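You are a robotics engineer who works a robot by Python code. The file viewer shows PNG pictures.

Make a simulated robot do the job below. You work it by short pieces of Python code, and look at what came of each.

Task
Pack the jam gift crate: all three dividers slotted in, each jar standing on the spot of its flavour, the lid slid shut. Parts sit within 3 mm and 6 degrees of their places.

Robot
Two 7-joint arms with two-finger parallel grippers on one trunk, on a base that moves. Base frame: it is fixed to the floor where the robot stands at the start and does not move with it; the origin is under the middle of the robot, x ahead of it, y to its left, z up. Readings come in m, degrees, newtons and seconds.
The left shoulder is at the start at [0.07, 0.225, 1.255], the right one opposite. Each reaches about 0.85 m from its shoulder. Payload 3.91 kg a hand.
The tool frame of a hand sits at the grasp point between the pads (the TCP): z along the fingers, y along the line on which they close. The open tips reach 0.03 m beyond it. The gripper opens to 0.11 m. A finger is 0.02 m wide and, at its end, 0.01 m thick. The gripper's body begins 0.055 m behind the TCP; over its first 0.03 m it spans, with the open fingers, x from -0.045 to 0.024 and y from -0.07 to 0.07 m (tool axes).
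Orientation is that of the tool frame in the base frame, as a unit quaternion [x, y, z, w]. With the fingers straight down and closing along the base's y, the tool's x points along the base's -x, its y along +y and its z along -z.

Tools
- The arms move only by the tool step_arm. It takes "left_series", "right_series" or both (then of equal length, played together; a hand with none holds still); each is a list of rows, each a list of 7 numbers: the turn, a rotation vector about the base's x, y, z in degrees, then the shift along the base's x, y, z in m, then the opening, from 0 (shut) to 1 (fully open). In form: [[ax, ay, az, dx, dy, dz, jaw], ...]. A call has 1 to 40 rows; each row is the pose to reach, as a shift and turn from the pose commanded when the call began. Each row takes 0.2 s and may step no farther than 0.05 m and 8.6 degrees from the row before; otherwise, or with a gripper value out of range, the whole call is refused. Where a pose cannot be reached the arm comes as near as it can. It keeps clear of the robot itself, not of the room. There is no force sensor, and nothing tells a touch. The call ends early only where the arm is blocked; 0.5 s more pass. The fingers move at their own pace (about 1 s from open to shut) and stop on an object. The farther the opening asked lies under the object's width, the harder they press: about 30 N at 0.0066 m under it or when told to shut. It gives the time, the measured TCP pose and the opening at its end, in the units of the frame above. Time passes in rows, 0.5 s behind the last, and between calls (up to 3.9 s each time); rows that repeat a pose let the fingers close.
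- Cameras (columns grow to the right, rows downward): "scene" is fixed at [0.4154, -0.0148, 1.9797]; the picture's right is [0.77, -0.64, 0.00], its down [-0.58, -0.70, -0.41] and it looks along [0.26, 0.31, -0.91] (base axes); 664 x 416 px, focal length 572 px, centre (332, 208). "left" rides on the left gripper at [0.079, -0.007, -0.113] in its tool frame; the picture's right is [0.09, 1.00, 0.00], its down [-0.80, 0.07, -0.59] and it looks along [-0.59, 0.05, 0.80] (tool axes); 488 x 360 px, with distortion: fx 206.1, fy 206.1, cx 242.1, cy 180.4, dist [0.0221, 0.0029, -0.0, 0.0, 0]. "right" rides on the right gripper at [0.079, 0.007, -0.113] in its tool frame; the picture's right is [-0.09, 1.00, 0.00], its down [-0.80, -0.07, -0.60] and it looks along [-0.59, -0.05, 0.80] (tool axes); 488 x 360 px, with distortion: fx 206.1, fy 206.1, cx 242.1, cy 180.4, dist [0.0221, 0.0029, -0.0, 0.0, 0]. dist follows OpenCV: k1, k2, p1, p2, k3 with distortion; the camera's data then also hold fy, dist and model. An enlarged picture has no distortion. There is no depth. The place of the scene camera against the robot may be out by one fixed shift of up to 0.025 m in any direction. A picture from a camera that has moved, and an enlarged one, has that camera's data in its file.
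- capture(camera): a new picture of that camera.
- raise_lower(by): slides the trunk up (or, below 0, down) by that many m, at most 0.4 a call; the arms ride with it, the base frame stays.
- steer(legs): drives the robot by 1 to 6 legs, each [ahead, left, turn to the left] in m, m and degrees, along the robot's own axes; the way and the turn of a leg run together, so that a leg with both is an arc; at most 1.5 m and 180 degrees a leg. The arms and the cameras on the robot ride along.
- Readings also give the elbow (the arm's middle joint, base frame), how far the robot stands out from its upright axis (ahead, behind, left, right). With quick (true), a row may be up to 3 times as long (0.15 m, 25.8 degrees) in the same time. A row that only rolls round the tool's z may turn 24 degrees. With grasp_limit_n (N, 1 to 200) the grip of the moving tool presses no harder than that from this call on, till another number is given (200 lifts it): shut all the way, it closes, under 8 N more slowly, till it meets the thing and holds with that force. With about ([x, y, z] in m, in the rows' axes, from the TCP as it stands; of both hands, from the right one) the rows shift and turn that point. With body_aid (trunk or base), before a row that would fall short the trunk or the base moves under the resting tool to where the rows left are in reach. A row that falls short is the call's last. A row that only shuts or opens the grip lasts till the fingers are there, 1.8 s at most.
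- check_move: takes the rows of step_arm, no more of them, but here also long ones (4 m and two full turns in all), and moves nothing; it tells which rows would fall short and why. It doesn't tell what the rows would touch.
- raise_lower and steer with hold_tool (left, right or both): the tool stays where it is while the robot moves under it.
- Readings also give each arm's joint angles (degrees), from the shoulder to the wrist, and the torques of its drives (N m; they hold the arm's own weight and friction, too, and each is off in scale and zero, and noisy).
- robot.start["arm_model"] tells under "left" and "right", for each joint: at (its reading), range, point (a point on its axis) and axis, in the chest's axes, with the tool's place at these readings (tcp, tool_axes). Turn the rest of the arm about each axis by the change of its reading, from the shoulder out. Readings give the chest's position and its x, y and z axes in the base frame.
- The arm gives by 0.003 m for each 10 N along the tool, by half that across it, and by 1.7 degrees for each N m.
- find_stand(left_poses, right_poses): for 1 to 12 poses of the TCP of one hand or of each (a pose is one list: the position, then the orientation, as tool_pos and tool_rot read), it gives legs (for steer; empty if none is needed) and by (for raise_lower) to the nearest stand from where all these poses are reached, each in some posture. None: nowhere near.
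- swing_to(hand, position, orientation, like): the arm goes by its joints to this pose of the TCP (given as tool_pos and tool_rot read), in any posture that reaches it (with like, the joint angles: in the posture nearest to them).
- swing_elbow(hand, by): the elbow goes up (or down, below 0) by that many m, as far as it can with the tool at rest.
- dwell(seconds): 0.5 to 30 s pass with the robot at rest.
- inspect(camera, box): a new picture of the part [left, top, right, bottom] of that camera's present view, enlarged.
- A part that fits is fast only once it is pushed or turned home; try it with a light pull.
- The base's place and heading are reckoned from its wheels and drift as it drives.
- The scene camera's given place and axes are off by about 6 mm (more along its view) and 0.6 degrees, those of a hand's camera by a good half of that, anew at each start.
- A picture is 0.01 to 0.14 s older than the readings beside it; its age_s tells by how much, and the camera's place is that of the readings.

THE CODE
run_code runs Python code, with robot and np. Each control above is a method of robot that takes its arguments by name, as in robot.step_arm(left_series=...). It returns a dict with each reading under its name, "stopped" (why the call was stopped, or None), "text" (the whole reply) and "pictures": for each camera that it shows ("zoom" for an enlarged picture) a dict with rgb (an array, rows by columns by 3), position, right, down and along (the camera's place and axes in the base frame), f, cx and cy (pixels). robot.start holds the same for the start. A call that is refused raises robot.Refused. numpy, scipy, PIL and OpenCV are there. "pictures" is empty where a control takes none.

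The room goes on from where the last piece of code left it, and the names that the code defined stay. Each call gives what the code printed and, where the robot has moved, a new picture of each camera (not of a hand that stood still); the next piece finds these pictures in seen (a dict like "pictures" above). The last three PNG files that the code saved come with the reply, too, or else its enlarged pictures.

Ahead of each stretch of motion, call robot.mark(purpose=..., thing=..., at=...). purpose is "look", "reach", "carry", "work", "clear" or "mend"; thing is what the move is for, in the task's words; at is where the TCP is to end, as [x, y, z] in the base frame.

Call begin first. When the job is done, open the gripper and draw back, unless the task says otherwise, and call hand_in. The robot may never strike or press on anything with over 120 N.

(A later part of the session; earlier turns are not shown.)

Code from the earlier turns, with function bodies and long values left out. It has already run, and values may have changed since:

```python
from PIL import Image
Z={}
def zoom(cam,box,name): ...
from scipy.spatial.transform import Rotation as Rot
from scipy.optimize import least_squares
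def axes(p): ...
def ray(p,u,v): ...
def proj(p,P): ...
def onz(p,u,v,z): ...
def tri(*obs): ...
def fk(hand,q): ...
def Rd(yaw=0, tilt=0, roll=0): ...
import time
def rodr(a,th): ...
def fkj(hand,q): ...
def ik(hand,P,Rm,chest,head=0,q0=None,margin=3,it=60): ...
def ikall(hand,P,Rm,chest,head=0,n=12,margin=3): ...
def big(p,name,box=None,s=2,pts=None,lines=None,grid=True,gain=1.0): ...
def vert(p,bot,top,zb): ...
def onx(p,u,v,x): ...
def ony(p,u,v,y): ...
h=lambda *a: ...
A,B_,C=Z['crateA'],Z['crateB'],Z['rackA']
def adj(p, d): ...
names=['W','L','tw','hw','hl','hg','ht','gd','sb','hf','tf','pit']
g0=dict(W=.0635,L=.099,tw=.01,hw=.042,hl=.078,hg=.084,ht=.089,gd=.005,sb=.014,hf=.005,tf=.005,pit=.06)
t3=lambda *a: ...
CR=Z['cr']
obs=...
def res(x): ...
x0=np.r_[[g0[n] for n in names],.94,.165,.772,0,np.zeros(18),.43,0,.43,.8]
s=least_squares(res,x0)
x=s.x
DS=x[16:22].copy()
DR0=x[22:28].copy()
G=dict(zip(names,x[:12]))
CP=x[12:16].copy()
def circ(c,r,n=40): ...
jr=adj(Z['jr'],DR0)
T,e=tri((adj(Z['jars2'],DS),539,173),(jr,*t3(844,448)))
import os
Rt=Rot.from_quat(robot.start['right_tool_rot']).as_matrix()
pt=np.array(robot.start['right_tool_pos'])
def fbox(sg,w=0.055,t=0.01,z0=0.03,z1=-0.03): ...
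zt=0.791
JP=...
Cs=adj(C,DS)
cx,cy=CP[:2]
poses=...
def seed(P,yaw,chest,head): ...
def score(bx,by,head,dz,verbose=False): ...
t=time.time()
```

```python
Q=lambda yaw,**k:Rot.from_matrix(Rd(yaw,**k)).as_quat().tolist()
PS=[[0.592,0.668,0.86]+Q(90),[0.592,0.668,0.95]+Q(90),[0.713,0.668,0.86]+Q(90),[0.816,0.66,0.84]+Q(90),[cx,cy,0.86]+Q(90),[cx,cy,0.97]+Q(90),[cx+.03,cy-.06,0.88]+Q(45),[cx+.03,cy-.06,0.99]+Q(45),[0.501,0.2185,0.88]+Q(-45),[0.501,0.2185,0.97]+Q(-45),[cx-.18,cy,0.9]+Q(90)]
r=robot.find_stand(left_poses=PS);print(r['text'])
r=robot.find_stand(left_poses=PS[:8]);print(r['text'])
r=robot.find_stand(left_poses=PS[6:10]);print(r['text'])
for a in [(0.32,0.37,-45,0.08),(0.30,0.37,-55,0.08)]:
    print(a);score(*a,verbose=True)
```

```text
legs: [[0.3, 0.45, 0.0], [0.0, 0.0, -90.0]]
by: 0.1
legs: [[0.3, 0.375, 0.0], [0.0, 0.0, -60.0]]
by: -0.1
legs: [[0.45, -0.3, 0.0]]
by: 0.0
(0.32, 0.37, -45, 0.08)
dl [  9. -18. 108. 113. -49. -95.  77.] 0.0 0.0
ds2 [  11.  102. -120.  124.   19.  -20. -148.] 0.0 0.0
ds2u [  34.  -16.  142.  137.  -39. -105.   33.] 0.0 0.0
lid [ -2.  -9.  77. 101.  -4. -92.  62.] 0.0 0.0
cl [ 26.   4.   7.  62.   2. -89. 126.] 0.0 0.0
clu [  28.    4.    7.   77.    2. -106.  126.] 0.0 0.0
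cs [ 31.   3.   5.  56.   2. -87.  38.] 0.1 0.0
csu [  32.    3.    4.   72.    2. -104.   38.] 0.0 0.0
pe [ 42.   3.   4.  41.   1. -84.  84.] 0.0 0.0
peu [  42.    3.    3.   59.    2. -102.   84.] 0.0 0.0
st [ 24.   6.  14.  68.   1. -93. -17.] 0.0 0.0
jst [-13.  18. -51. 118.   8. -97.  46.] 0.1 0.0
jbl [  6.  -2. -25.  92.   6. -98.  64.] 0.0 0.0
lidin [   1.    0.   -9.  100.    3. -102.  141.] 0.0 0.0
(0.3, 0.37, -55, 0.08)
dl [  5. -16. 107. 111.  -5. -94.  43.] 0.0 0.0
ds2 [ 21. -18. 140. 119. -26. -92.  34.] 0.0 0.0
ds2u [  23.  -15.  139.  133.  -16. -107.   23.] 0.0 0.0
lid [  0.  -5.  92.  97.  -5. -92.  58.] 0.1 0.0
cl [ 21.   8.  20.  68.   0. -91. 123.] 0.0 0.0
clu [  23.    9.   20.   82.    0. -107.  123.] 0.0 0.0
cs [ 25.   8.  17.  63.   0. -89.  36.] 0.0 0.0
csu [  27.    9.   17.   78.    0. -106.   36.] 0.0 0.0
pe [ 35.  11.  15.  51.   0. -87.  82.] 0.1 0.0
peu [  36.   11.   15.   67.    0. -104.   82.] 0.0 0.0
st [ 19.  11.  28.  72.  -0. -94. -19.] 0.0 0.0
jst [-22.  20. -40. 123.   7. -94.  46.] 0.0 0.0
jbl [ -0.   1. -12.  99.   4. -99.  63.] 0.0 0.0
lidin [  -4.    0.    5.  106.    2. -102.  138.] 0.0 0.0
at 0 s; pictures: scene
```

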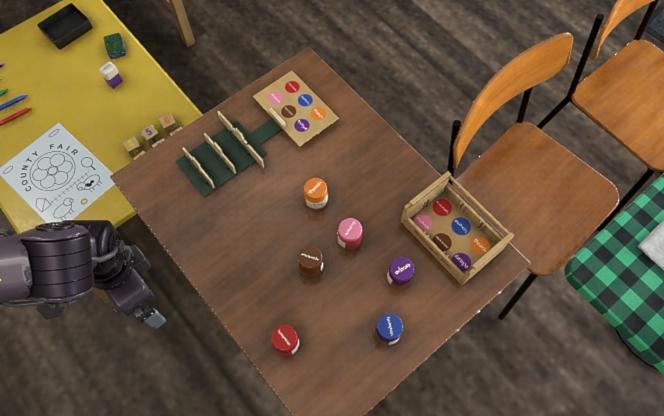

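```python
score(0.255,0.34,-55,0.08,verbose=True)
th=np.radians(-55);v=rodr([0,0,1],-th/2)@np.array([0.255,0.34,0])/(np.sin(th/2)/(th/2));print(v)
def show(r):
    print({k:r[k] for k in ('stopped','time','left_tool_pos','left_tool_rot','left_grip_width','left_joint angles','left_joint torques','left_elbow','robot x, y, heading','chest position') if k in r})
robot.mark(purpose='reach',thing='long divider',at=[0.713,0.668,0.86])
r=robot.raise_lower(by=0.08);show(r)
r=robot.steer(legs=[[round(v[0],3),round(v[1],3),-55]]);show(r);print(r['text']);last=r
```

```text
dl [  2.  -7. 104. 102.  -5. -96.  46.] 0.0 0.0
ds2 [ 11. -16. 124. 114.  -4. -94.  27.] 0.1 0.0
ds2u [  10.  -14.  123.  126.   -2. -109.   25.] 0.0 0.0
lid [ -0.   6.  92.  86.  -5. -92.  58.] 0.0 0.0
cl [ 25.  12.  25.  60.  -0. -88. 118.] 0.0 0.0
clu [  27.   13.   24.   76.   -0. -105.  118.] 0.1 0.0
cs [ 29.  13.  21.  55.  -0. -87.  31.] 0.0 0.0
csu [  30.   13.   21.   71.   -0. -104.   31.] 0.1 0.0
pe [ 40.  16.  18.  41.  -0. -84.  77.] 0.0 0.0
peu [  40.   16.   18.   59.   -1. -102.   77.] 0.0 0.0
st [ 24.  16.  32.  63.  -1. -91. -24.] 0.0 0.0
jst [-32.  18. -26. 127.   7. -92.  34.] 0.0 0.0
jbl [ -2.   1.  -4. 100.   3. -99.  56.] 0.0 0.0
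lidin [  -2.   -0.   14.  104.    2. -102.  130.] 0.0 0.0
[0.0719 0.4359 0.    ]
{'stopped': None, 'time': 1.6, 'left_tool_pos': [0.3457, 0.378, 1.202], 'left_tool_rot': [-0.001, 1.0, -0.001, -0.001], 'left_grip_width': 0.11, 'left_joint angles': [8.3, 127.6, -1.5, 126.6, -71.6, 33.9, 129.1], 'left_joint torques': [7.13, 9.66, 5.65, -4.41, -0.08, 0.07, -0.17], 'left_elbow': [0.0621, 0.4604, 1.5167], 'robot x, y, heading': [0.0011, 0.0022, -0.0], 'chest position': [0.0053, 0.0015, 1.3329]}
{'stopped': None, 'time': 4.6, 'left_tool_pos': [0.7606, 0.2698, 1.2025], 'left_tool_rot': [0.459, 0.888, 0.0, -0.001], 'left_grip_width': 0.11, 'left_joint angles': [8.5, 127.6, -1.5, 126.7, -71.7, 34.0, 129.0], 'left_joint torques': [6.16, 8.86, 5.66, -4.62, 0.06, -0.09, -0.08], 'left_elbow': [0.6695, 0.5528, 1.5183], 'robot x, y, heading': [0.2527, 0.3346, -54.9], 'chest position': [0.2552, 0.3324, 1.3345]}
time: 4.6
left_tool_pos: [0.7606, 0.2698, 1.2025]
left_tool_rot: [0.459, 0.888, 0.0, -0.001]
left_grip_width: 0.11
left_joint angles: [8.5, 127.6, -1.5, 126.7, -71.7, 34.0, 129.0]
left_joint torques: [6.16, 8.86, 5.66, -4.62, 0.06, -0.09, -0.08]
left_elbow: [0.6695, 0.5528, 1.5183]
right_tool_pos: [0.2357, -0.2131, 1.1983]
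right_tool_rot: [0.46, 0.888, -0.001, -0.001]
right_grip_width: 0.11
right_joint angles: [-20.7, 134.7, 21.7, 111.7, -66.9, 35.5, 136.1]
right_joint torques: [11.17, 8.47, 6.57, -5.7, -0.01, -0.07, -0.15]
right_elbow: [-0.0086, -0.0464, 1.5301]
trunk travel left (down, up): [-0.83, 0.11]
robot x, y, heading: [0.2527, 0.3346, -54.9]
stands out: [0.492, 0.265, 0.542, 0.515]
chest position: [0.2552, 0.3324, 1.3345]
chest axes: [[0.5762, -0.8173, -0.0026], [0.8173, 0.5762, 0.0009], [0.0008, -0.0027, 1.0]]
at 5 s; pictures: scene, right, left
```

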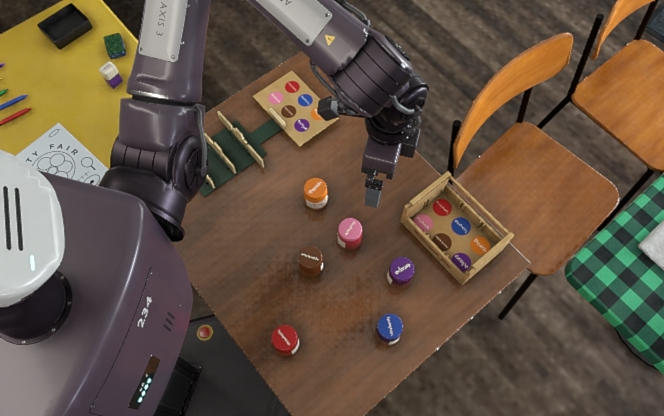

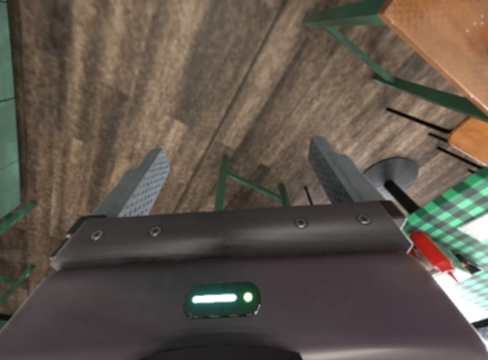

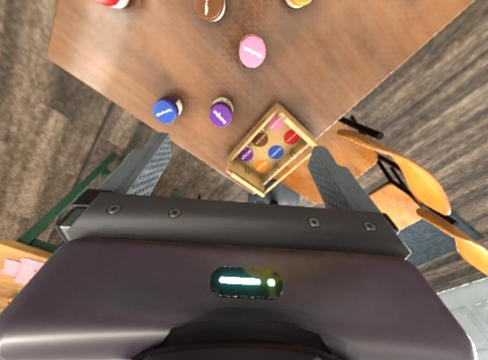

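```python
def zoom(cam,box,name,save=False):
    r=robot.inspect(camera=cam,box=[int(round(b)) for b in box]);p=dict(r['pictures']['zoom']);p['cam']=cam
    if cam!='scene':
        rr=r if cam+'_tool_pos' in r else last
        p['tp']=np.array(rr[cam+'_tool_pos']);p['tq']=np.array(rr[cam+'_tool_rot']);p['gw']=rr[cam+'_grip_width']
    Z[name]=p
    if save: Image.fromarray(p['rgb']).save(name+'.png')
    return p
r=robot.inspect(camera='left',box=[215,95,325,200]);print(r.keys());print({k:v for k,v in r['pictures']['zoom'].items() if k!='rgb'});print({k:repr(v) for k,v in seen['left'].items() if k!='rgb'})
zoom('left',[215,95,325,200],'v1c');zoom('left',[140,25,280,135],'v1j');zoom('left',[80,0,330,60],'v1j2')
zoom('left',[95,120,195,200],'v1fl');zoom('left',[295,130,395,210],'v1fr')
big(Z['v1c'],'a',s=3);big(Z['v1fl'],'b',s=2,gain=1.2);big(Z['v1fr'],'c',s=2,gain=1.2)
```

```text
dict_keys(['stopped', 'text', '3.44 times; it has an f, cx and cy of its own', 'pictures'])
{'position': array([0.7102, 0.3297, 1.3147]), 'right': array([0.7631, 0.6462, 0.0001]), 'down': array([ 0.5199, -0.6142,  0.5937]), 'along': array([ 0.3836, -0.453 , -0.8047]), 'f': 708.3, 'cx': 148.5, 'cy': 292.1, 'age_s': 0.019}
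{'position': 'array([0.7102, 0.3297, 1.3147])', 'right': 'array([0.7631, 0.6462, 0.0001])', 'down': 'array([ 0.5199, -0.6142,  0.5937])', 'along': 'array([ 0.3836, -0.453 , -0.8047])', 'f': '206.1', 'cx': '242.1', 'cy': '180.4', 'fy': '206.1', 'dist': 'array([ 0.0221,  0.0029, -0.    ,  0.    ,  0.    ])', 'model': "'radial'", 'age_s': '0.019'}
at 5 s; pictures: a.png, b.png, c.png
```

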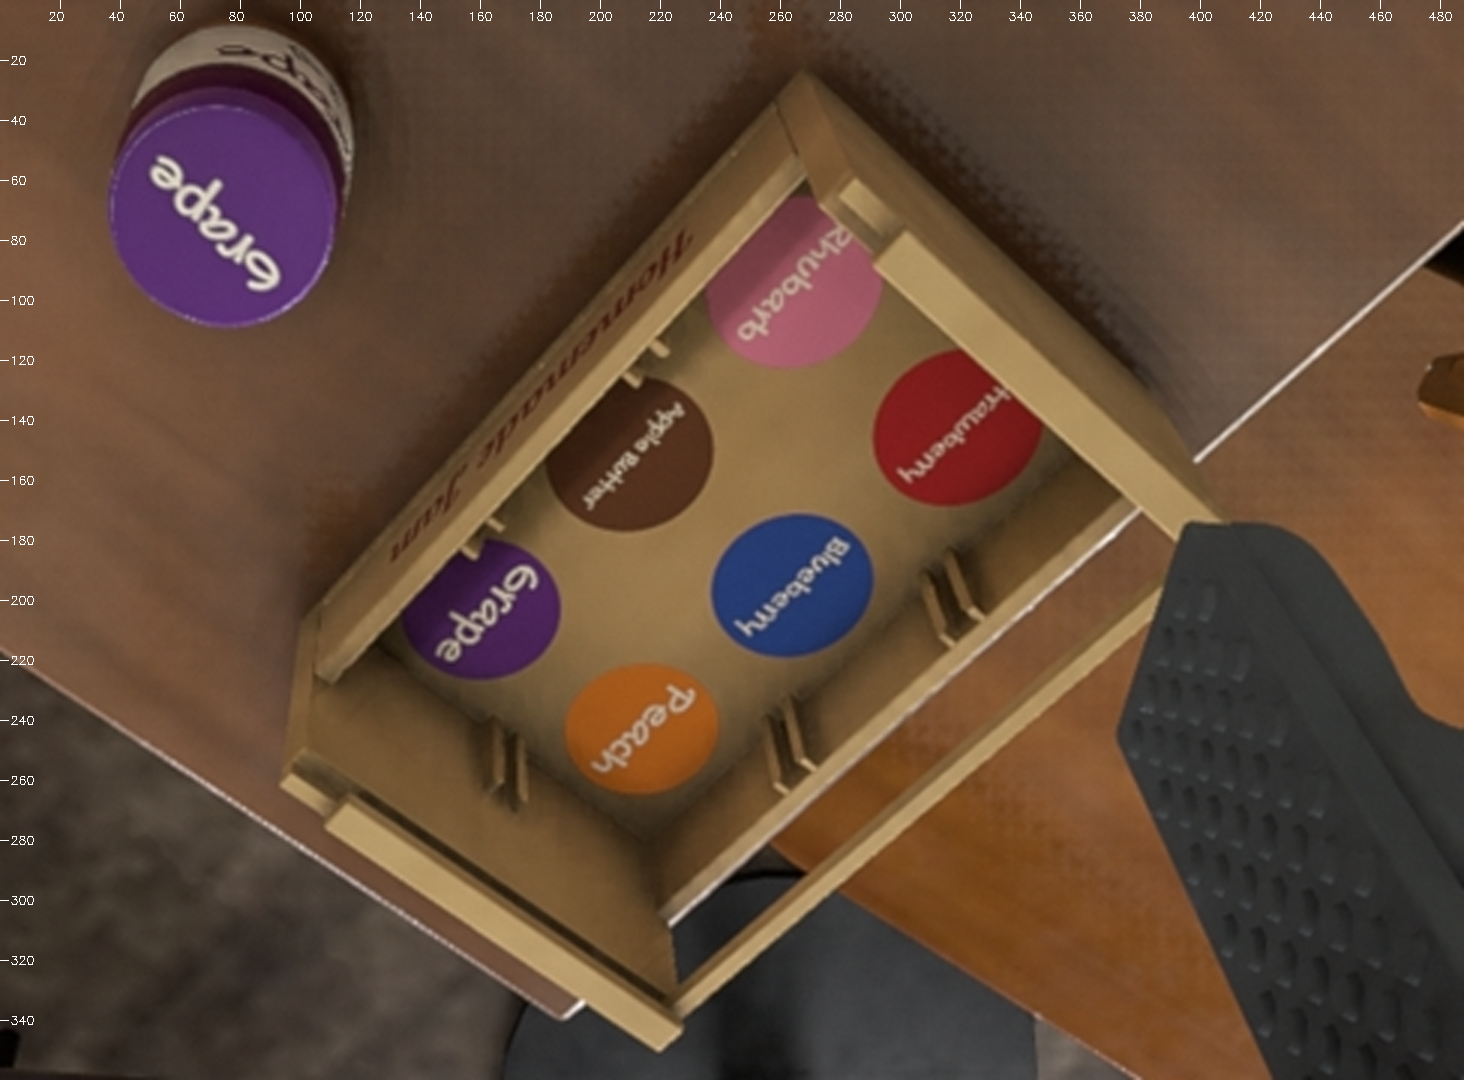

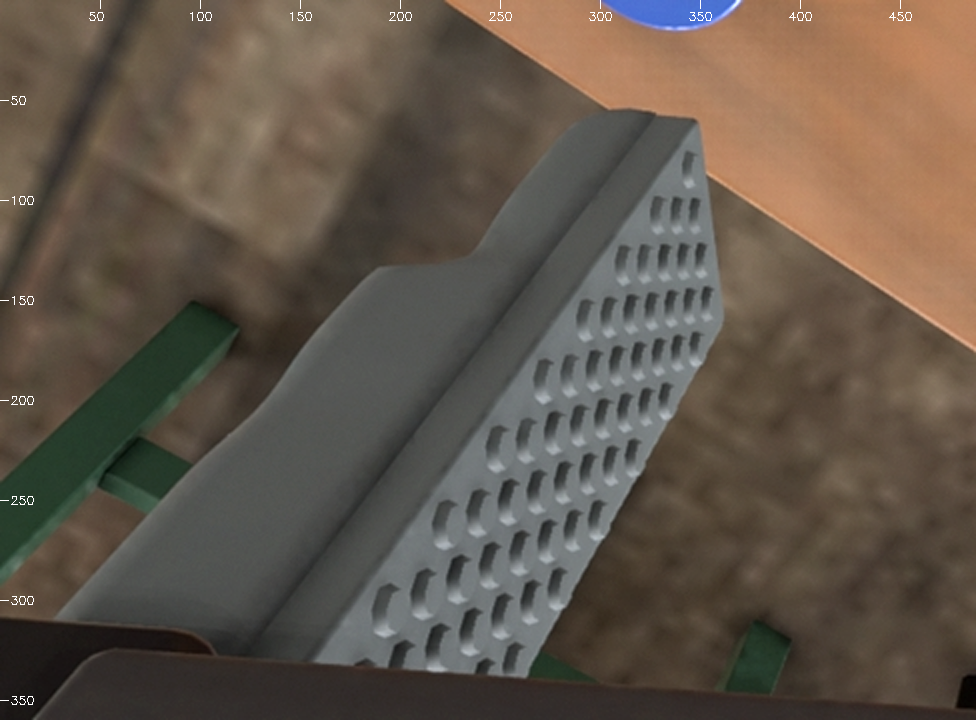

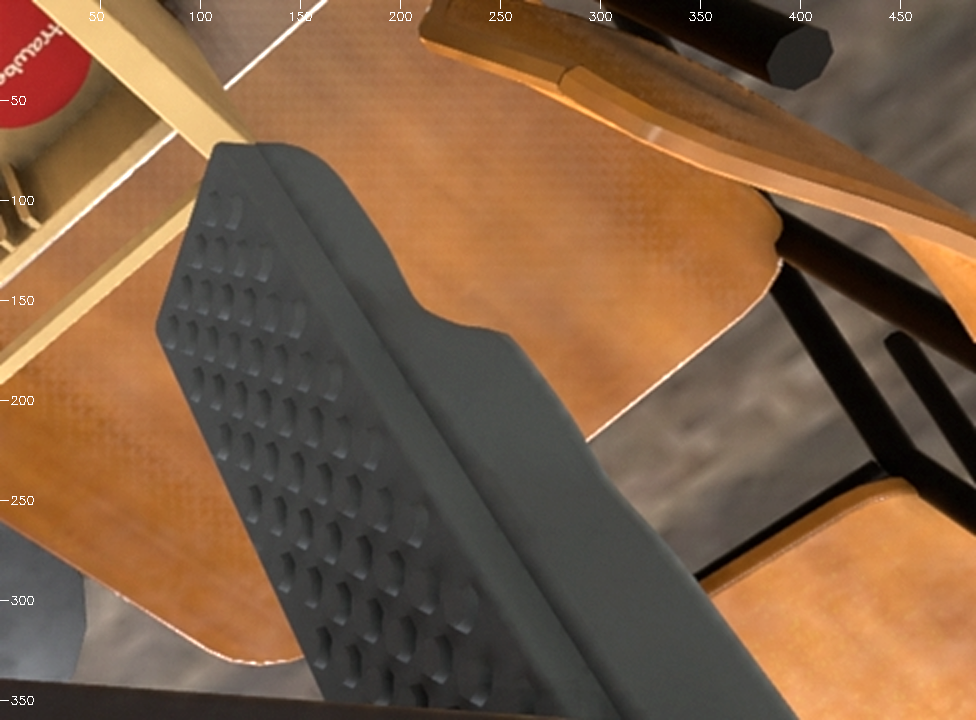

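```python
# ---------- bundle adjustment ----------
PAR={};PRI={}
def par(n,v,sig=None):
    PAR[n]=float(v)
    if sig is not None: PRI[n]=(float(v),sig)
for n in names: par(n,G[n],0.003)
par('z0',0.791,0.02);par('cX',CP[0],.05);par('cY',CP[1],.05);par('cA',0,.1)
for i in range(3): par('m%d'%i,0,0.003);par('m%d'%(i+3),0,0.005);par('s%d'%i,DS[i],0.015);par('s%d'%(i+3),DS[i+3],0.015);par('r%d'%i,0,0.03);par('r%d'%(i+3),0,0.03)
par('fw',0.01,0.0003);par('fz',0.03,0.0003);par('fo',0,0.0003);par('jh',0.068,0.003)
for n,P in JP.items(): par(n+'X',P[0],.05);par(n+'Y',P[1],.05)
OBS=[];VIEWS={}
def vkey(p):
    k=tuple(np.round(np.r_[p['position'],p['along']],4))
    if k not in VIEWS:
        VIEWS[k]='v%d_'%len(VIEWS)
        for i in range(3): par(VIEWS[k]+str(i),0,0.0004);par(VIEWS[k]+str(i+3),0,0.0012)
    return VIEWS[k]
def cam(p,g=None,noise=True):
    g=PAR if g is None else g
    c=p.get('cam') or ('scene' if p['position'][2]>1.9 else 'right')
    if c=='scene': return adj(p,np.array([g['s%d'%i] for i in range(6)]))
    if c=='right': return adj(p,np.array([g['r%d'%i] for i in range(6)]))
    Rt=Rot.from_quat(p['tq']).as_matrix();m=np.array([g['m%d'%i] for i in range(6)]);d=np.r_[Rt@m[:3],Rt@m[3:]]
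    k=tuple(np.round(np.r_[p['position'],p['along']],4))
    if noise and k in VIEWS: d=d+np.array([g[VIEWS[k]+str(i)] for i in range(6)])
    return adj(p,d)
def world(obj,e,g=None,p=None):
    g=PAR if g is None else g
    v=np.array(eval(e,{},g) if not isinstance(e,(tuple,list,np.ndarray)) else e,float)
    if obj=='tool': return p['tp']+Rot.from_quat(p['tq']).as_matrix()@v
    return rodr([0,0,1],g.get(obj+'A',0))@v+[g[obj+'X'],g[obj+'Y'],g['z0']]
def ob(p,uv,obj,e,s=1,sig=1.0):
    if isinstance(p,str):p=Z[p]
    if p.get('cam')=='left': vkey(p)
    OBS.append((p,np.array(uv,float)/s,obj,compile(e,e,'eval'),sig))
def resid(g):
    r=[];cache={}
    for p,uv,obj,e,sig in OBS:
        k=(id(p),obj=='tool')
        if k not in cache:
            c=cam(p,g,noise=obj!='tool');cache[k]=(c['position'],np.array([c['right'],c['down'],c['along']]))
        o,M=cache[k];c=M@(world(obj,e,g,p)-o)
        r+=[(p['cx']+p['f']*c[0]/c[2]-uv[0])/sig,(p['cy']+p['f']*c[1]/c[2]-uv[1])/sig]
    return r
def solve(verbose=True,thr=2.5):
    ks=list(PAR);pk=[i for i,k in enumerate(ks) if k in PRI];pv=np.array([PRI[ks[i]] for i in pk])
    def f(x): return np.r_[resid(dict(zip(ks,x))),(x[pk]-pv[:,0])/pv[:,1]]
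    x=np.array([PAR[k] for k in ks])
    for it in range(4):
        r0=f(x);J=np.array([(f(x+1e-6*np.eye(len(x))[i])-r0)/1e-6 for i in range(len(x))]).T
        w=np.ones(len(r0));n=2*len(OBS)
        if it>0: w[:n]=np.sqrt(np.minimum(1,1.5/np.maximum(np.abs(r0[:n]),1e-9)))
        dx=np.linalg.lstsq(J*w[:,None],-r0*w,rcond=None)[0];x=x+dx
    PAR.update(zip(ks,x));cov=np.linalg.pinv((J*w[:,None]).T@(J*w[:,None]));sd=dict(zip(ks,np.sqrt(np.diag(cov))));r=f(x)
    if verbose:
        print('rms',np.sqrt(np.mean(r[:n]**2)).round(2),[(i,OBS[i][2],OBS[i][3].co_filename,r[2*i:2*i+2].round(1).tolist()) for i in range(len(OBS)) if np.abs(r[2*i:2*i+2]).max()>thr])
        print(' '.join('%s=%.1f(%.1f)'%(k,PAR[k]*1000,sd[k]*1000) for k in ks if k[0]!='v' and not(k[0]=='r' and k[1].isdigit())))
for c,p,uv,e in obs: ob(p,uv,'c',e,sig=1.3)
for uv,e in [((803,68),'(-W,L,0)'),((777,103),'(-W,L-tw,0)'),((855,178),'(-W,L,hg)'),((839,195),'(-W,L-tw+gd,hg)'),((906,230),'(-W+sb,L,ht)'),((876,264),'(-W+sb,L-tw,ht)'),((280,784),'(-W,-L,hg)'),((326,826),'(-W+sb,-L,ht)'),((353,796),'(-W+sb,-L+tw,ht)'),((660,1052),'(W,-L,ht)'),((683,1028),'(W,-L+tw,ht)'),((315,673),'(-W,-L+tw,hw)'),((331,684),'(-W+tf,-L+tw,hw)'),((792.5,585),'(pit/2,0,hf)'),((642,728.5),'(pit/2,-pit,hf)')]:
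    ob('v1c',uv,'c',e,3,0.7)
ob('v1c',(223,215),'grape','(0,0,jh)',3,0.7)
for n,p,u,v in [('straw','jars2',102.5,218),('blue','jars2',539.5,171.5),('peach','jars1',195,62),('rhub','jars1',316,204),('apple','jars1',177,301),('grape','jars1',494,344)]: ob(p,(u,v),n,'(0,0,jh)',1,1.3)
ob('jr',(844,448),'blue','(0,0,jh)',3);ob('jr',(1001,874),'grape','(0,0,jh)',3)
ob('v1fl',(697,119),'tool','(fw,-0.055-fo,fz)',2,1.5);ob('v1fl',(724,324),'tool','(-fw,-0.055-fo,fz)',2,1.5)
ob('v1fr',(215,141),'tool','(fw,0.055+fo,fz)',2,1.5);ob('v1fr',(155,329),'tool','(-fw,0.055+fo,fz)',2,1.5)
t=time.time();solve();print(time.time()-t)
CH=np.array(last['chest position']);HD=last['robot x, y, heading'][2]
def fkw(q):
    p,R,P,_=fkj('left',q);Rz=rodr([0,0,1],np.radians(HD));return Rz@p+CH,Rz@R,P@Rz.T+CH
qa=np.array(last['left_joint angles']);print(fkw(qa)[0])
qb,e,a=ik('left',[0.713,0.668,0.98],Rd(90),CH,HD,[2,-7,104,110,-5,-104,46]);print(qb,e,a)
for s_ in np.linspace(0,1,11):
    p,R,P=fkw(qa+(qb-qa)*s_);print(round(s_,1),p.round(2),R[:,2].round(2),P[3].round(2))
```

```text
rms 0.7 [(53, 'c', '(-W+sb,-L+tw,ht)', [-1.0, 2.6])]
W=64.4(0.7) L=98.8(1.1) tw=9.7(0.2) hw=39.6(0.7) hl=75.2(1.0) hg=82.1(1.0) ht=87.0(1.0) gd=5.1(0.3) sb=14.5(0.3) hf=5.0(0.7) tf=5.3(0.3) pit=60.7(0.7) z0=790.0(5.7) cX=933.0(2.7) cY=176.2(2.0) cA=9.6(3.0) m0=-1.8(0.6) m3=5.5(2.9) s0=5.3(4.9) s3=2.4(2.1) m1=0.8(0.6) m4=7.7(3.0) s1=-4.4(4.9) s4=-5.1(3.1) m2=-2.4(0.9) m5=-2.3(2.5) s2=14.3(7.4) s5=4.1(3.1) fw=9.7(0.1) fz=30.0(0.3) fo=0.0(0.3) jh=65.1(1.1) strawX=497.2(2.6) strawY=217.9(2.1) blueX=673.6(1.4) blueY=102.3(2.8) peachX=750.8(1.6) peachY=437.5(1.9) rhubX=747.6(1.5) rhubY=313.3(1.4) appleX=641.3(1.5) appleY=318.1(1.5) grapeX=773.6(1.4) grapeY=176.8(2.0)
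1.4201409816741943
[0.7583 0.2719 1.2046]
[   0.3294   -2.1745  102.791   116.0431   -0.0126 -112.       42.1311] 8.407073058852092 1.8285861958223744
0.0 [0.76 0.27 1.2 ] [ 0. -0. -1.] [0.67 0.55 1.52]
0.1 [0.77 0.17 1.24] [ 0.13 -0.39 -0.91] [0.7  0.56 1.46]
0.2 [0.79 0.1  1.32] [ 0.23 -0.73 -0.64] [0.72 0.57 1.4 ]
0.3 [0.82 0.08 1.42] [ 0.37 -0.9  -0.24] [0.73 0.57 1.34]
0.4 [0.88 0.14 1.51] [ 0.57 -0.81  0.13] [0.73 0.56 1.27]
0.5 [0.94 0.25 1.55] [ 0.8  -0.51  0.31] [0.71 0.55 1.21]
0.6 [1.   0.4  1.51] [ 0.97 -0.11  0.23] [0.69 0.53 1.16]
0.7 [1.01 0.54 1.4 ] [ 0.97  0.22 -0.09] [0.65 0.5  1.11]
0.8 [0.96 0.64 1.24] [ 0.77  0.38 -0.52] [0.6  0.48 1.07]
0.9 [0.86 0.68 1.09] [ 0.41  0.3  -0.86] [0.54 0.45 1.04]
1.0 [0.71 0.67 0.97] [ 0.02  0.02 -1.  ] [0.48 0.41 1.03]
at 5 s; pictures: none, as the robot has not moved
```

```python
from scipy.spatial.transform import Slerp
CMD=dict(p=np.array(last['left_tool_pos']),R=Rot.from_quat(last['left_tool_rot']).as_matrix(),j=1.0)
def row(P,R,j,c=None):
    c=c or CMD
    return [float(v) for v in np.r_[np.degrees(Rot.from_matrix(R@c['R'].T).as_rotvec()),np.array(P)-c['p'],j]]
def chk(wps):
    r=robot.check_move(left_series=[row(P,R,CMD['j']) for P,R in wps]);print(r['text']);return r
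r=chk([([0.74,0.47,1.1],Rd(20)),([0.713,0.668,0.96],Rd(90)),([0.713,0.668,0.86],Rd(90))]);print(r)
r=chk([([0.74,0.47,1.1],Rd(-70)),([0.713,0.668,0.96],Rd(-90)),([0.713,0.668,0.86],Rd(-90)),([0.713,0.668,0.96],Rd(-90)),([0.933,0.176,0.96],Rd(-90)),([0.933,0.176,0.86],Rd(-90))])
r=chk([([0.74,0.47,1.1],Rd(20)),([0.713,0.668,0.96],Rd(90)),([0.713,0.668,0.86],Rd(90)),([0.713,0.668,0.96],Rd(90)),([0.933,0.176,0.96],Rd(90)),([0.933,0.176,0.86],Rd(90))])
```

```text
left hand would fall short: row 2, 3 (row 2: joint 2, 5, 7 at its end (1 is at the shoulder); short by 0.16 m and 47.0 degrees; another posture of the arm reaches the last pose; with body_aid the robot looks for a place from which the rows are in reach)
{'stopped': None, 'text': 'left hand would fall short: row 2, 3 (row 2: joint 2, 5, 7 at its end (1 is at the shoulder); short by 0.16 m and 47.0 degrees; another posture of the arm reaches the last pose; with body_aid the robot looks for a place from which the rows are in reach)', 'left hand would fall short': 'row 2, 3 (row 2: joint 2, 5, 7 at its end (1 is at the shoulder); short by 0.16 m and 47.0 degrees; another posture of the arm reaches the last pose; with body_aid the robot looks for a place from which the rows are in reach)', 'pictures': {}}
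every row is in reach
left hand would fall short: row 2, 3, 4, 5, 6 (row 2: joint 2, 5, 7 at its end (1 is at the shoulder); short by 0.16 m and 47.0 degrees; another posture of the arm reaches the last pose; with body_aid the robot looks for a place from which the rows are in reach)
at 5 s; pictures: scene
```

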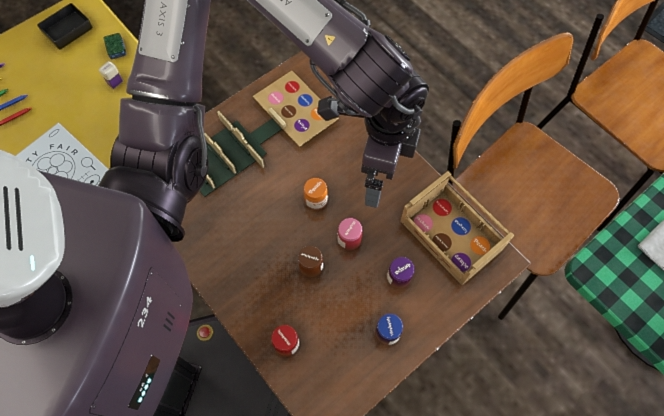

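```python
b=[([0.713,0.668,0.96],Rd(-90)),([0.713,0.668,0.86],Rd(-90)),([0.713,0.668,0.96],Rd(-90)),([0.933,0.176,0.96],Rd(-90)),([0.933,0.176,0.86],Rd(-90)),([0.933,0.176,0.96],Rd(-90))]
for xx in (0.652,0.59):
  for yw in (0,-179):
    chk(b+[([xx,0.668,0.96],Rd(-90)),([xx,0.668,0.86],Rd(-90)),([xx,0.668,0.96],Rd(-90)),([0.933,0.146,0.96],Rd(yw)),([0.933,0.146,0.86],Rd(yw)),([0.963,0.116,0.98],Rd(-45)),([0.963,0.116,0.88],Rd(-45))])
def simpath(q,wps,n=10):
    p0,R0_,_=fkw(q)
    for P,R in wps:
        sl=Slerp([0,1],Rot.from_matrix([R0_,R]))
        for s_ in np.linspace(0,1,n+1)[1:]:
            q,e,a=ik('left',p0+(np.array(P)-p0)*s_,sl(s_).as_matrix(),CH,HD,q,margin=2)
        p0,R0_=np.array(P),R;print(P,q.round(0),round(e,1),round(a,1),fkw(q)[2][3].round(2))
    return q
simpath(qa,b);
```

```text
every row is in reach
every row is in reach
every row is in reach
every row is in reach
[0.713, 0.668, 0.96] [  45.  137. -117.  113.  -25.   10.   29.] 0.0 0.0 [0.57 0.66 1.47]
[0.713, 0.668, 0.86] [  58.  120. -136.  101.  -15.    5.   32.] 0.0 0.0 [0.62 0.66 1.4 ]
[0.713, 0.668, 0.96] [  45.  137. -117.  113.  -25.   10.   29.] 0.0 0.0 [0.57 0.66 1.47]
[0.933, 0.176, 0.96] [ 66.  56. -71.  59. -82. -11.  54.] 0.0 0.0 [0.77 0.41 1.27]
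[0.933, 0.176, 0.86] [ 58.  48. -74.  45. -69.  -8.  47.] 0.0 0.0 [0.76 0.38 1.23]
[0.933, 0.176, 0.96] [ 66.  56. -71.  59. -82. -11.  54.] 0.0 0.0 [0.77 0.41 1.27]
at 5 s; pictures: scene
```

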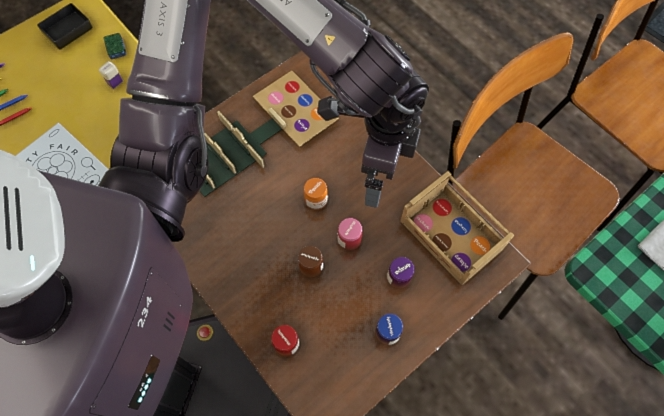

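```python
par('Ll',.088,.003);par('Ls',.0585,.003);par('dt',.002,.0005);par('rb',.005,.002);par('dh',.035,.003);par('th',.051,.003);par('tb',.014,.003);par('nw',.0028,.001);par('nd',.0175,.003)
for n,xx in (('dl',.708),('d1',.648),('d2',.588)): par(n+'X',xx,.05);par(n+'Y',.67,.05);par(n+'A',0.01,.03)
for uv,e in [((1121,759),'(-dt,-Ll,rb)'),((1105,671),'(-dt,-Ll,rb+dh)'),((1137,749),'(dt,-Ll,rb)'),((1120,661),'(dt,-Ll,rb+dh)'),((574,82),'(-dt,Ll,rb+dh)'),((589,71),'(dt,Ll,rb+dh)'),((785,289),'(-dt,tb,rb+th)'),((801,277),'(dt,tb,rb+th)'),((859,368),'(-dt,-tb,rb+th)'),((874,357),'(dt,-tb,rb+th)')]: ob(C,uv,'dl',e,2,1.3)
for uv,e in [((781,828),'(-dt,-Ls,rb)'),((755,741),'(-dt,-Ls,rb+dh)'),((795,819),'(dt,-Ls,rb)'),((770,731),'(dt,-Ls,rb+dh)'),((410,349),'(-dt,Ls,rb+dh)'),((426,338),'(dt,Ls,rb+dh)'),((531,461),'(-dt,tb,rb+th)'),((545,450),'(dt,tb,rb+th)'),((604,543),'(-dt,-tb,rb+th)'),((619,532),'(dt,-tb,rb+th)')]: ob(C,uv,'d1',e,2,1.3)
for uv,e in [((713,673),'(-dt,-Ls,rb)'),((731,661),'(dt,-Ls,rb)'),((676,579),'(-dt,-Ls,rb+dh)'),((694,567),'(dt,-Ls,rb+dh)'),((282,113),'(-dt,Ls,rb+dh)'),((301,101),'(dt,Ls,rb+dh)'),((416,246),'(-dt,tb,rb+th)'),((433,234),'(dt,tb,rb+th)'),((498,346),'(-dt,-tb,rb+th)'),((516,334),'(dt,-tb,rb+th)')]: ob('rackB',uv,'d2',e,2,1.3)
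solve()
def plan(wps,v=0.04,w=7.0,ease=True,blend=0.02,vend=None):
    """wps: list of (P,R,jaw). Smooth path with rounded corners, rows of 0.2 s."""
    Ps=[CMD['p']]+[np.array(a[0],float) for a in wps];Rs=[CMD['R']]+[a[1] for a in wps];Js=[CMD['j']]+[a[2] for a in wps]
    cost=[max(np.linalg.norm(Ps[i+1]-Ps[i])/v,np.degrees(Rot.from_matrix(Rs[i+1]@Rs[i].T).magnitude())/w,1e-3) for i in range(len(wps))]
    S=np.r_[0,np.cumsum(cost)];sl=Slerp(S,Rot.from_matrix(np.array(Rs)));Pa=np.array(Ps);T=S[-1]
    def at(s):
        k=min(blend/v,s,T-s);ss=np.clip(s+np.linspace(-k,k,9),0,T)
        return np.array([np.interp(ss,S,Pa[:,i]).mean() for i in range(3)]),sl(np.clip(s,0,T)).as_matrix(),float(np.interp(s,S,Js))
    n=max(1,int(np.ceil(T+(2 if ease and T>1 else 0))))
    prof=np.minimum(1,np.minimum((np.arange(n)+1)/3,(n-np.arange(n))/3)) if ease else np.ones(n)
    ss=np.cumsum(prof)/prof.sum()*T
    return [at(min(s,T)) for s in ss]
def go(wps,hold=0,check=False,verbose=True,lim=None,**k):
    global last
    pts=plan(wps,**k);pts+= [pts[-1]]*hold;rows=[row(*p) for p in pts]
    if check:
        r=robot.check_move(left_series=rows);print(len(rows),r['text']);return r
    kw={} if lim is None else dict(grasp_limit_n=lim)
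    r=robot.step_arm(left_series=rows,**kw);last=r
    if r['stopped'] is None: CMD.update(p=pts[-1][0],R=pts[-1][1],j=pts[-1][2])
    else:
        print('STOPPED',r['text']);CMD.update(p=np.array(r['left_tool_pos']),R=Rot.from_quat(r['left_tool_rot']).as_matrix(),j=pts[-1][2])
    if verbose:
        Rm=Rot.from_quat(r['left_tool_rot']).as_matrix()
        print('t',r['time'],'n',len(rows),'pos',r['left_tool_pos'],'err mm',((np.array(r['left_tool_pos'])-CMD['p'])*1000).round(1),'rot err',np.degrees(Rot.from_matrix(Rm@CMD['R'].T).as_rotvec()).round(2),'grip',r['left_grip_width'],'\n q',r['left_joint angles'],'tau',r['left_joint torques'],'chest',r['chest position'])
    return r
P=world('dl','(0,0,rb+th)');print(P)
ywl=-90+np.degrees(PAR['dlA'])
robot.mark(purpose='reach',thing='long divider',at=[float(P[0]),float(P[1]),float(P[2]+0.014)])
r=go([(P+[0,0,0.075],Rd(ywl),0.3)]);print(r['text'],r['pictures'].keys())
```

```text
rms 0.62 [(1, 'c', '(-W,-L,hg)', [1.7, -2.6]), (53, 'c', '(-W+sb,-L+tw,ht)', [-1.0, 2.5])]
W=64.6(0.7) L=99.0(1.0) tw=9.7(0.2) hw=39.5(0.7) hl=75.0(0.9) hg=82.0(0.9) ht=86.9(0.9) gd=5.1(0.3) sb=14.5(0.3) hf=4.9(0.7) tf=5.2(0.3) pit=60.9(0.7) z0=789.1(5.3) cX=933.9(2.5) cY=175.8(1.9) cA=9.7(2.9) m0=-1.7(0.6) m3=5.0(2.9) s0=1.7(4.4) s3=2.1(2.0) m1=0.7(0.6) m4=7.0(3.0) s1=-4.9(4.6) s4=-7.9(2.7) m2=-2.3(0.9) m5=-2.5(2.5) s2=14.8(6.8) s5=4.0(3.1) fw=9.7(0.1) fz=30.0(0.3) fo=0.0(0.3) jh=64.9(1.1) strawX=496.9(2.4) strawY=217.4(2.0) blueX=673.7(1.4) blueY=101.7(2.6) peachX=751.0(1.5) peachY=437.6(1.8) rhubX=747.9(1.5) rhubY=313.1(1.4) appleX=641.3(1.5) appleY=317.8(1.5) grapeX=774.0(1.4) grapeY=176.4(1.9) Ll=88.0(0.9) Ls=57.5(0.6) dt=1.8(0.1) rb=5.0(2.0) dh=35.1(0.6) th=50.9(0.7) tb=12.0(0.2) nw=2.8(1.0) nd=17.5(3.0) dlX=705.8(1.7) dlY=669.9(3.7) dlA=12.0(4.0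) d1X=645.0(1.8) d1Y=669.1(3.7) d1A=13.1(4.8) d2X=584.0(2.0) d2Y=668.4(3.7) d2A=11.7(4.4)
[0.7058 0.6699 0.845 ]
t 9.3 n 15 pos [0.7054, 0.6712, 0.9187] err mm [-0.4  1.3 -1.3] rot err [-0.24 -0.08  0.13] grip 0.0331 
 q [43.4, 128.9, -123.6, 110.1, -14.9, 7.9, 32.4] tau [-5.08, 11.17, 1.53, -1.1, 0.08, -0.09, -0.16] chest [0.2575, 0.3356, 1.3336]
time: 9.3
left_tool_pos: [0.7054, 0.6712, 0.9187]
left_tool_rot: [0.702, 0.712, -0.001, 0.002]
left_grip_width: 0.0331
left_joint angles: [43.4, 128.9, -123.6, 110.1, -14.9, 7.9, 32.4]
left_joint torques: [-5.08, 11.17, 1.53, -1.1, 0.08, -0.09, -0.16]
left_elbow: [0.6039, 0.6565, 1.4528]
right_tool_pos: [0.2376, -0.212, 1.199]
right_tool_rot: [0.46, 0.888, -0.002, -0.002]
right_grip_width: 0.11
right_joint angles: [-21.1, 135.0, 21.8, 111.3, -66.7, 35.6, 136.1]
right_joint torques: [11.44, 7.73, 5.97, -5.47, -0.05, -0.18, -0.06]
right_elbow: [-0.0018, -0.0471, 1.5292]
left joints allow a turn about the tool's z of: [220.0, -160.0]
trunk travel left (down, up): [-0.83, 0.11]
robot x, y, heading: [0.2528, 0.3347, -54.9]
stands out: [0.492, 0.265, 0.621, 0.511]
chest position: [0.2575, 0.3356, 1.3336]
chest axes: [[0.5762, -0.8173, -0.0015], [0.8173, 0.5762, -0.0009], [0.0016, -0.0008, 1.0]] dict_keys([])
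at 9 s; pictures: scene, left
```

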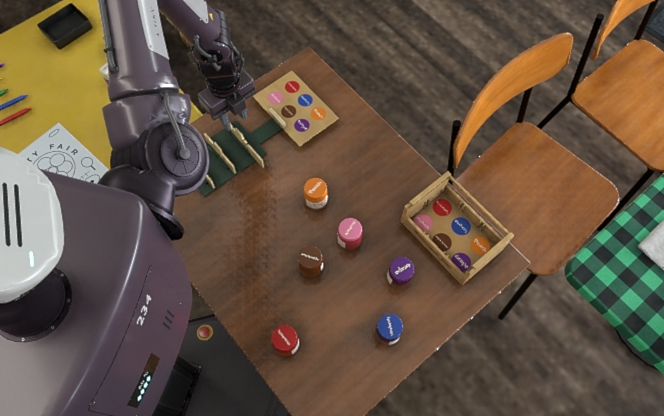

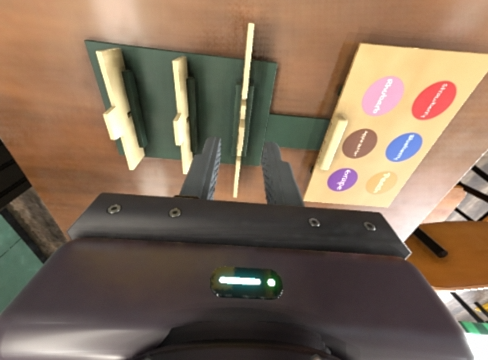

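```python
def divlines(obj,long,g=None):
    g=PAR;L=g['Ll'] if long else g['Ls'];b=g['rb'];d=b+g['dh'];t=b+g['th'];tb=g['tb'];nw=g['nw'];n=b+g['nd'];p2=g['pit']/2
    if long: o=[(-L,b),(-L,d),(-p2-nw,d),(-p2-nw,n),(-p2+nw,n),(-p2+nw,d),(-tb,d),(-tb,t),(tb,t),(tb,d),(p2-nw,d),(p2-nw,n),(p2+nw,n),(p2+nw,d),(L,d),(L,b),(-L,b)]
    else: o=[(-L,b),(-L,d),(-tb,d),(-tb,t),(tb,t),(tb,d),(L,d),(L,b),(nw,b),(nw,n),(-nw,n),(-nw,b),(-L,b)]
    return [[world(obj,(sx*g['dt'],y,z)) for y,z in o] for sx in (-1,1)]
zoom('left',[170,15,300,205],'v2a');zoom('left',[75,30,215,180],'v2b');zoom('left',[295,30,488,215],'v2l');zoom('scene',[200,95,280,170],'s2')
big(Z['v2a'],'a',[100,0,400,360],4);big(Z['v2b'],'b',s=3);big(Z['v2l'],'c',s=3)
```

```text
at 9 s; pictures: a.png, b.png, c.png
```

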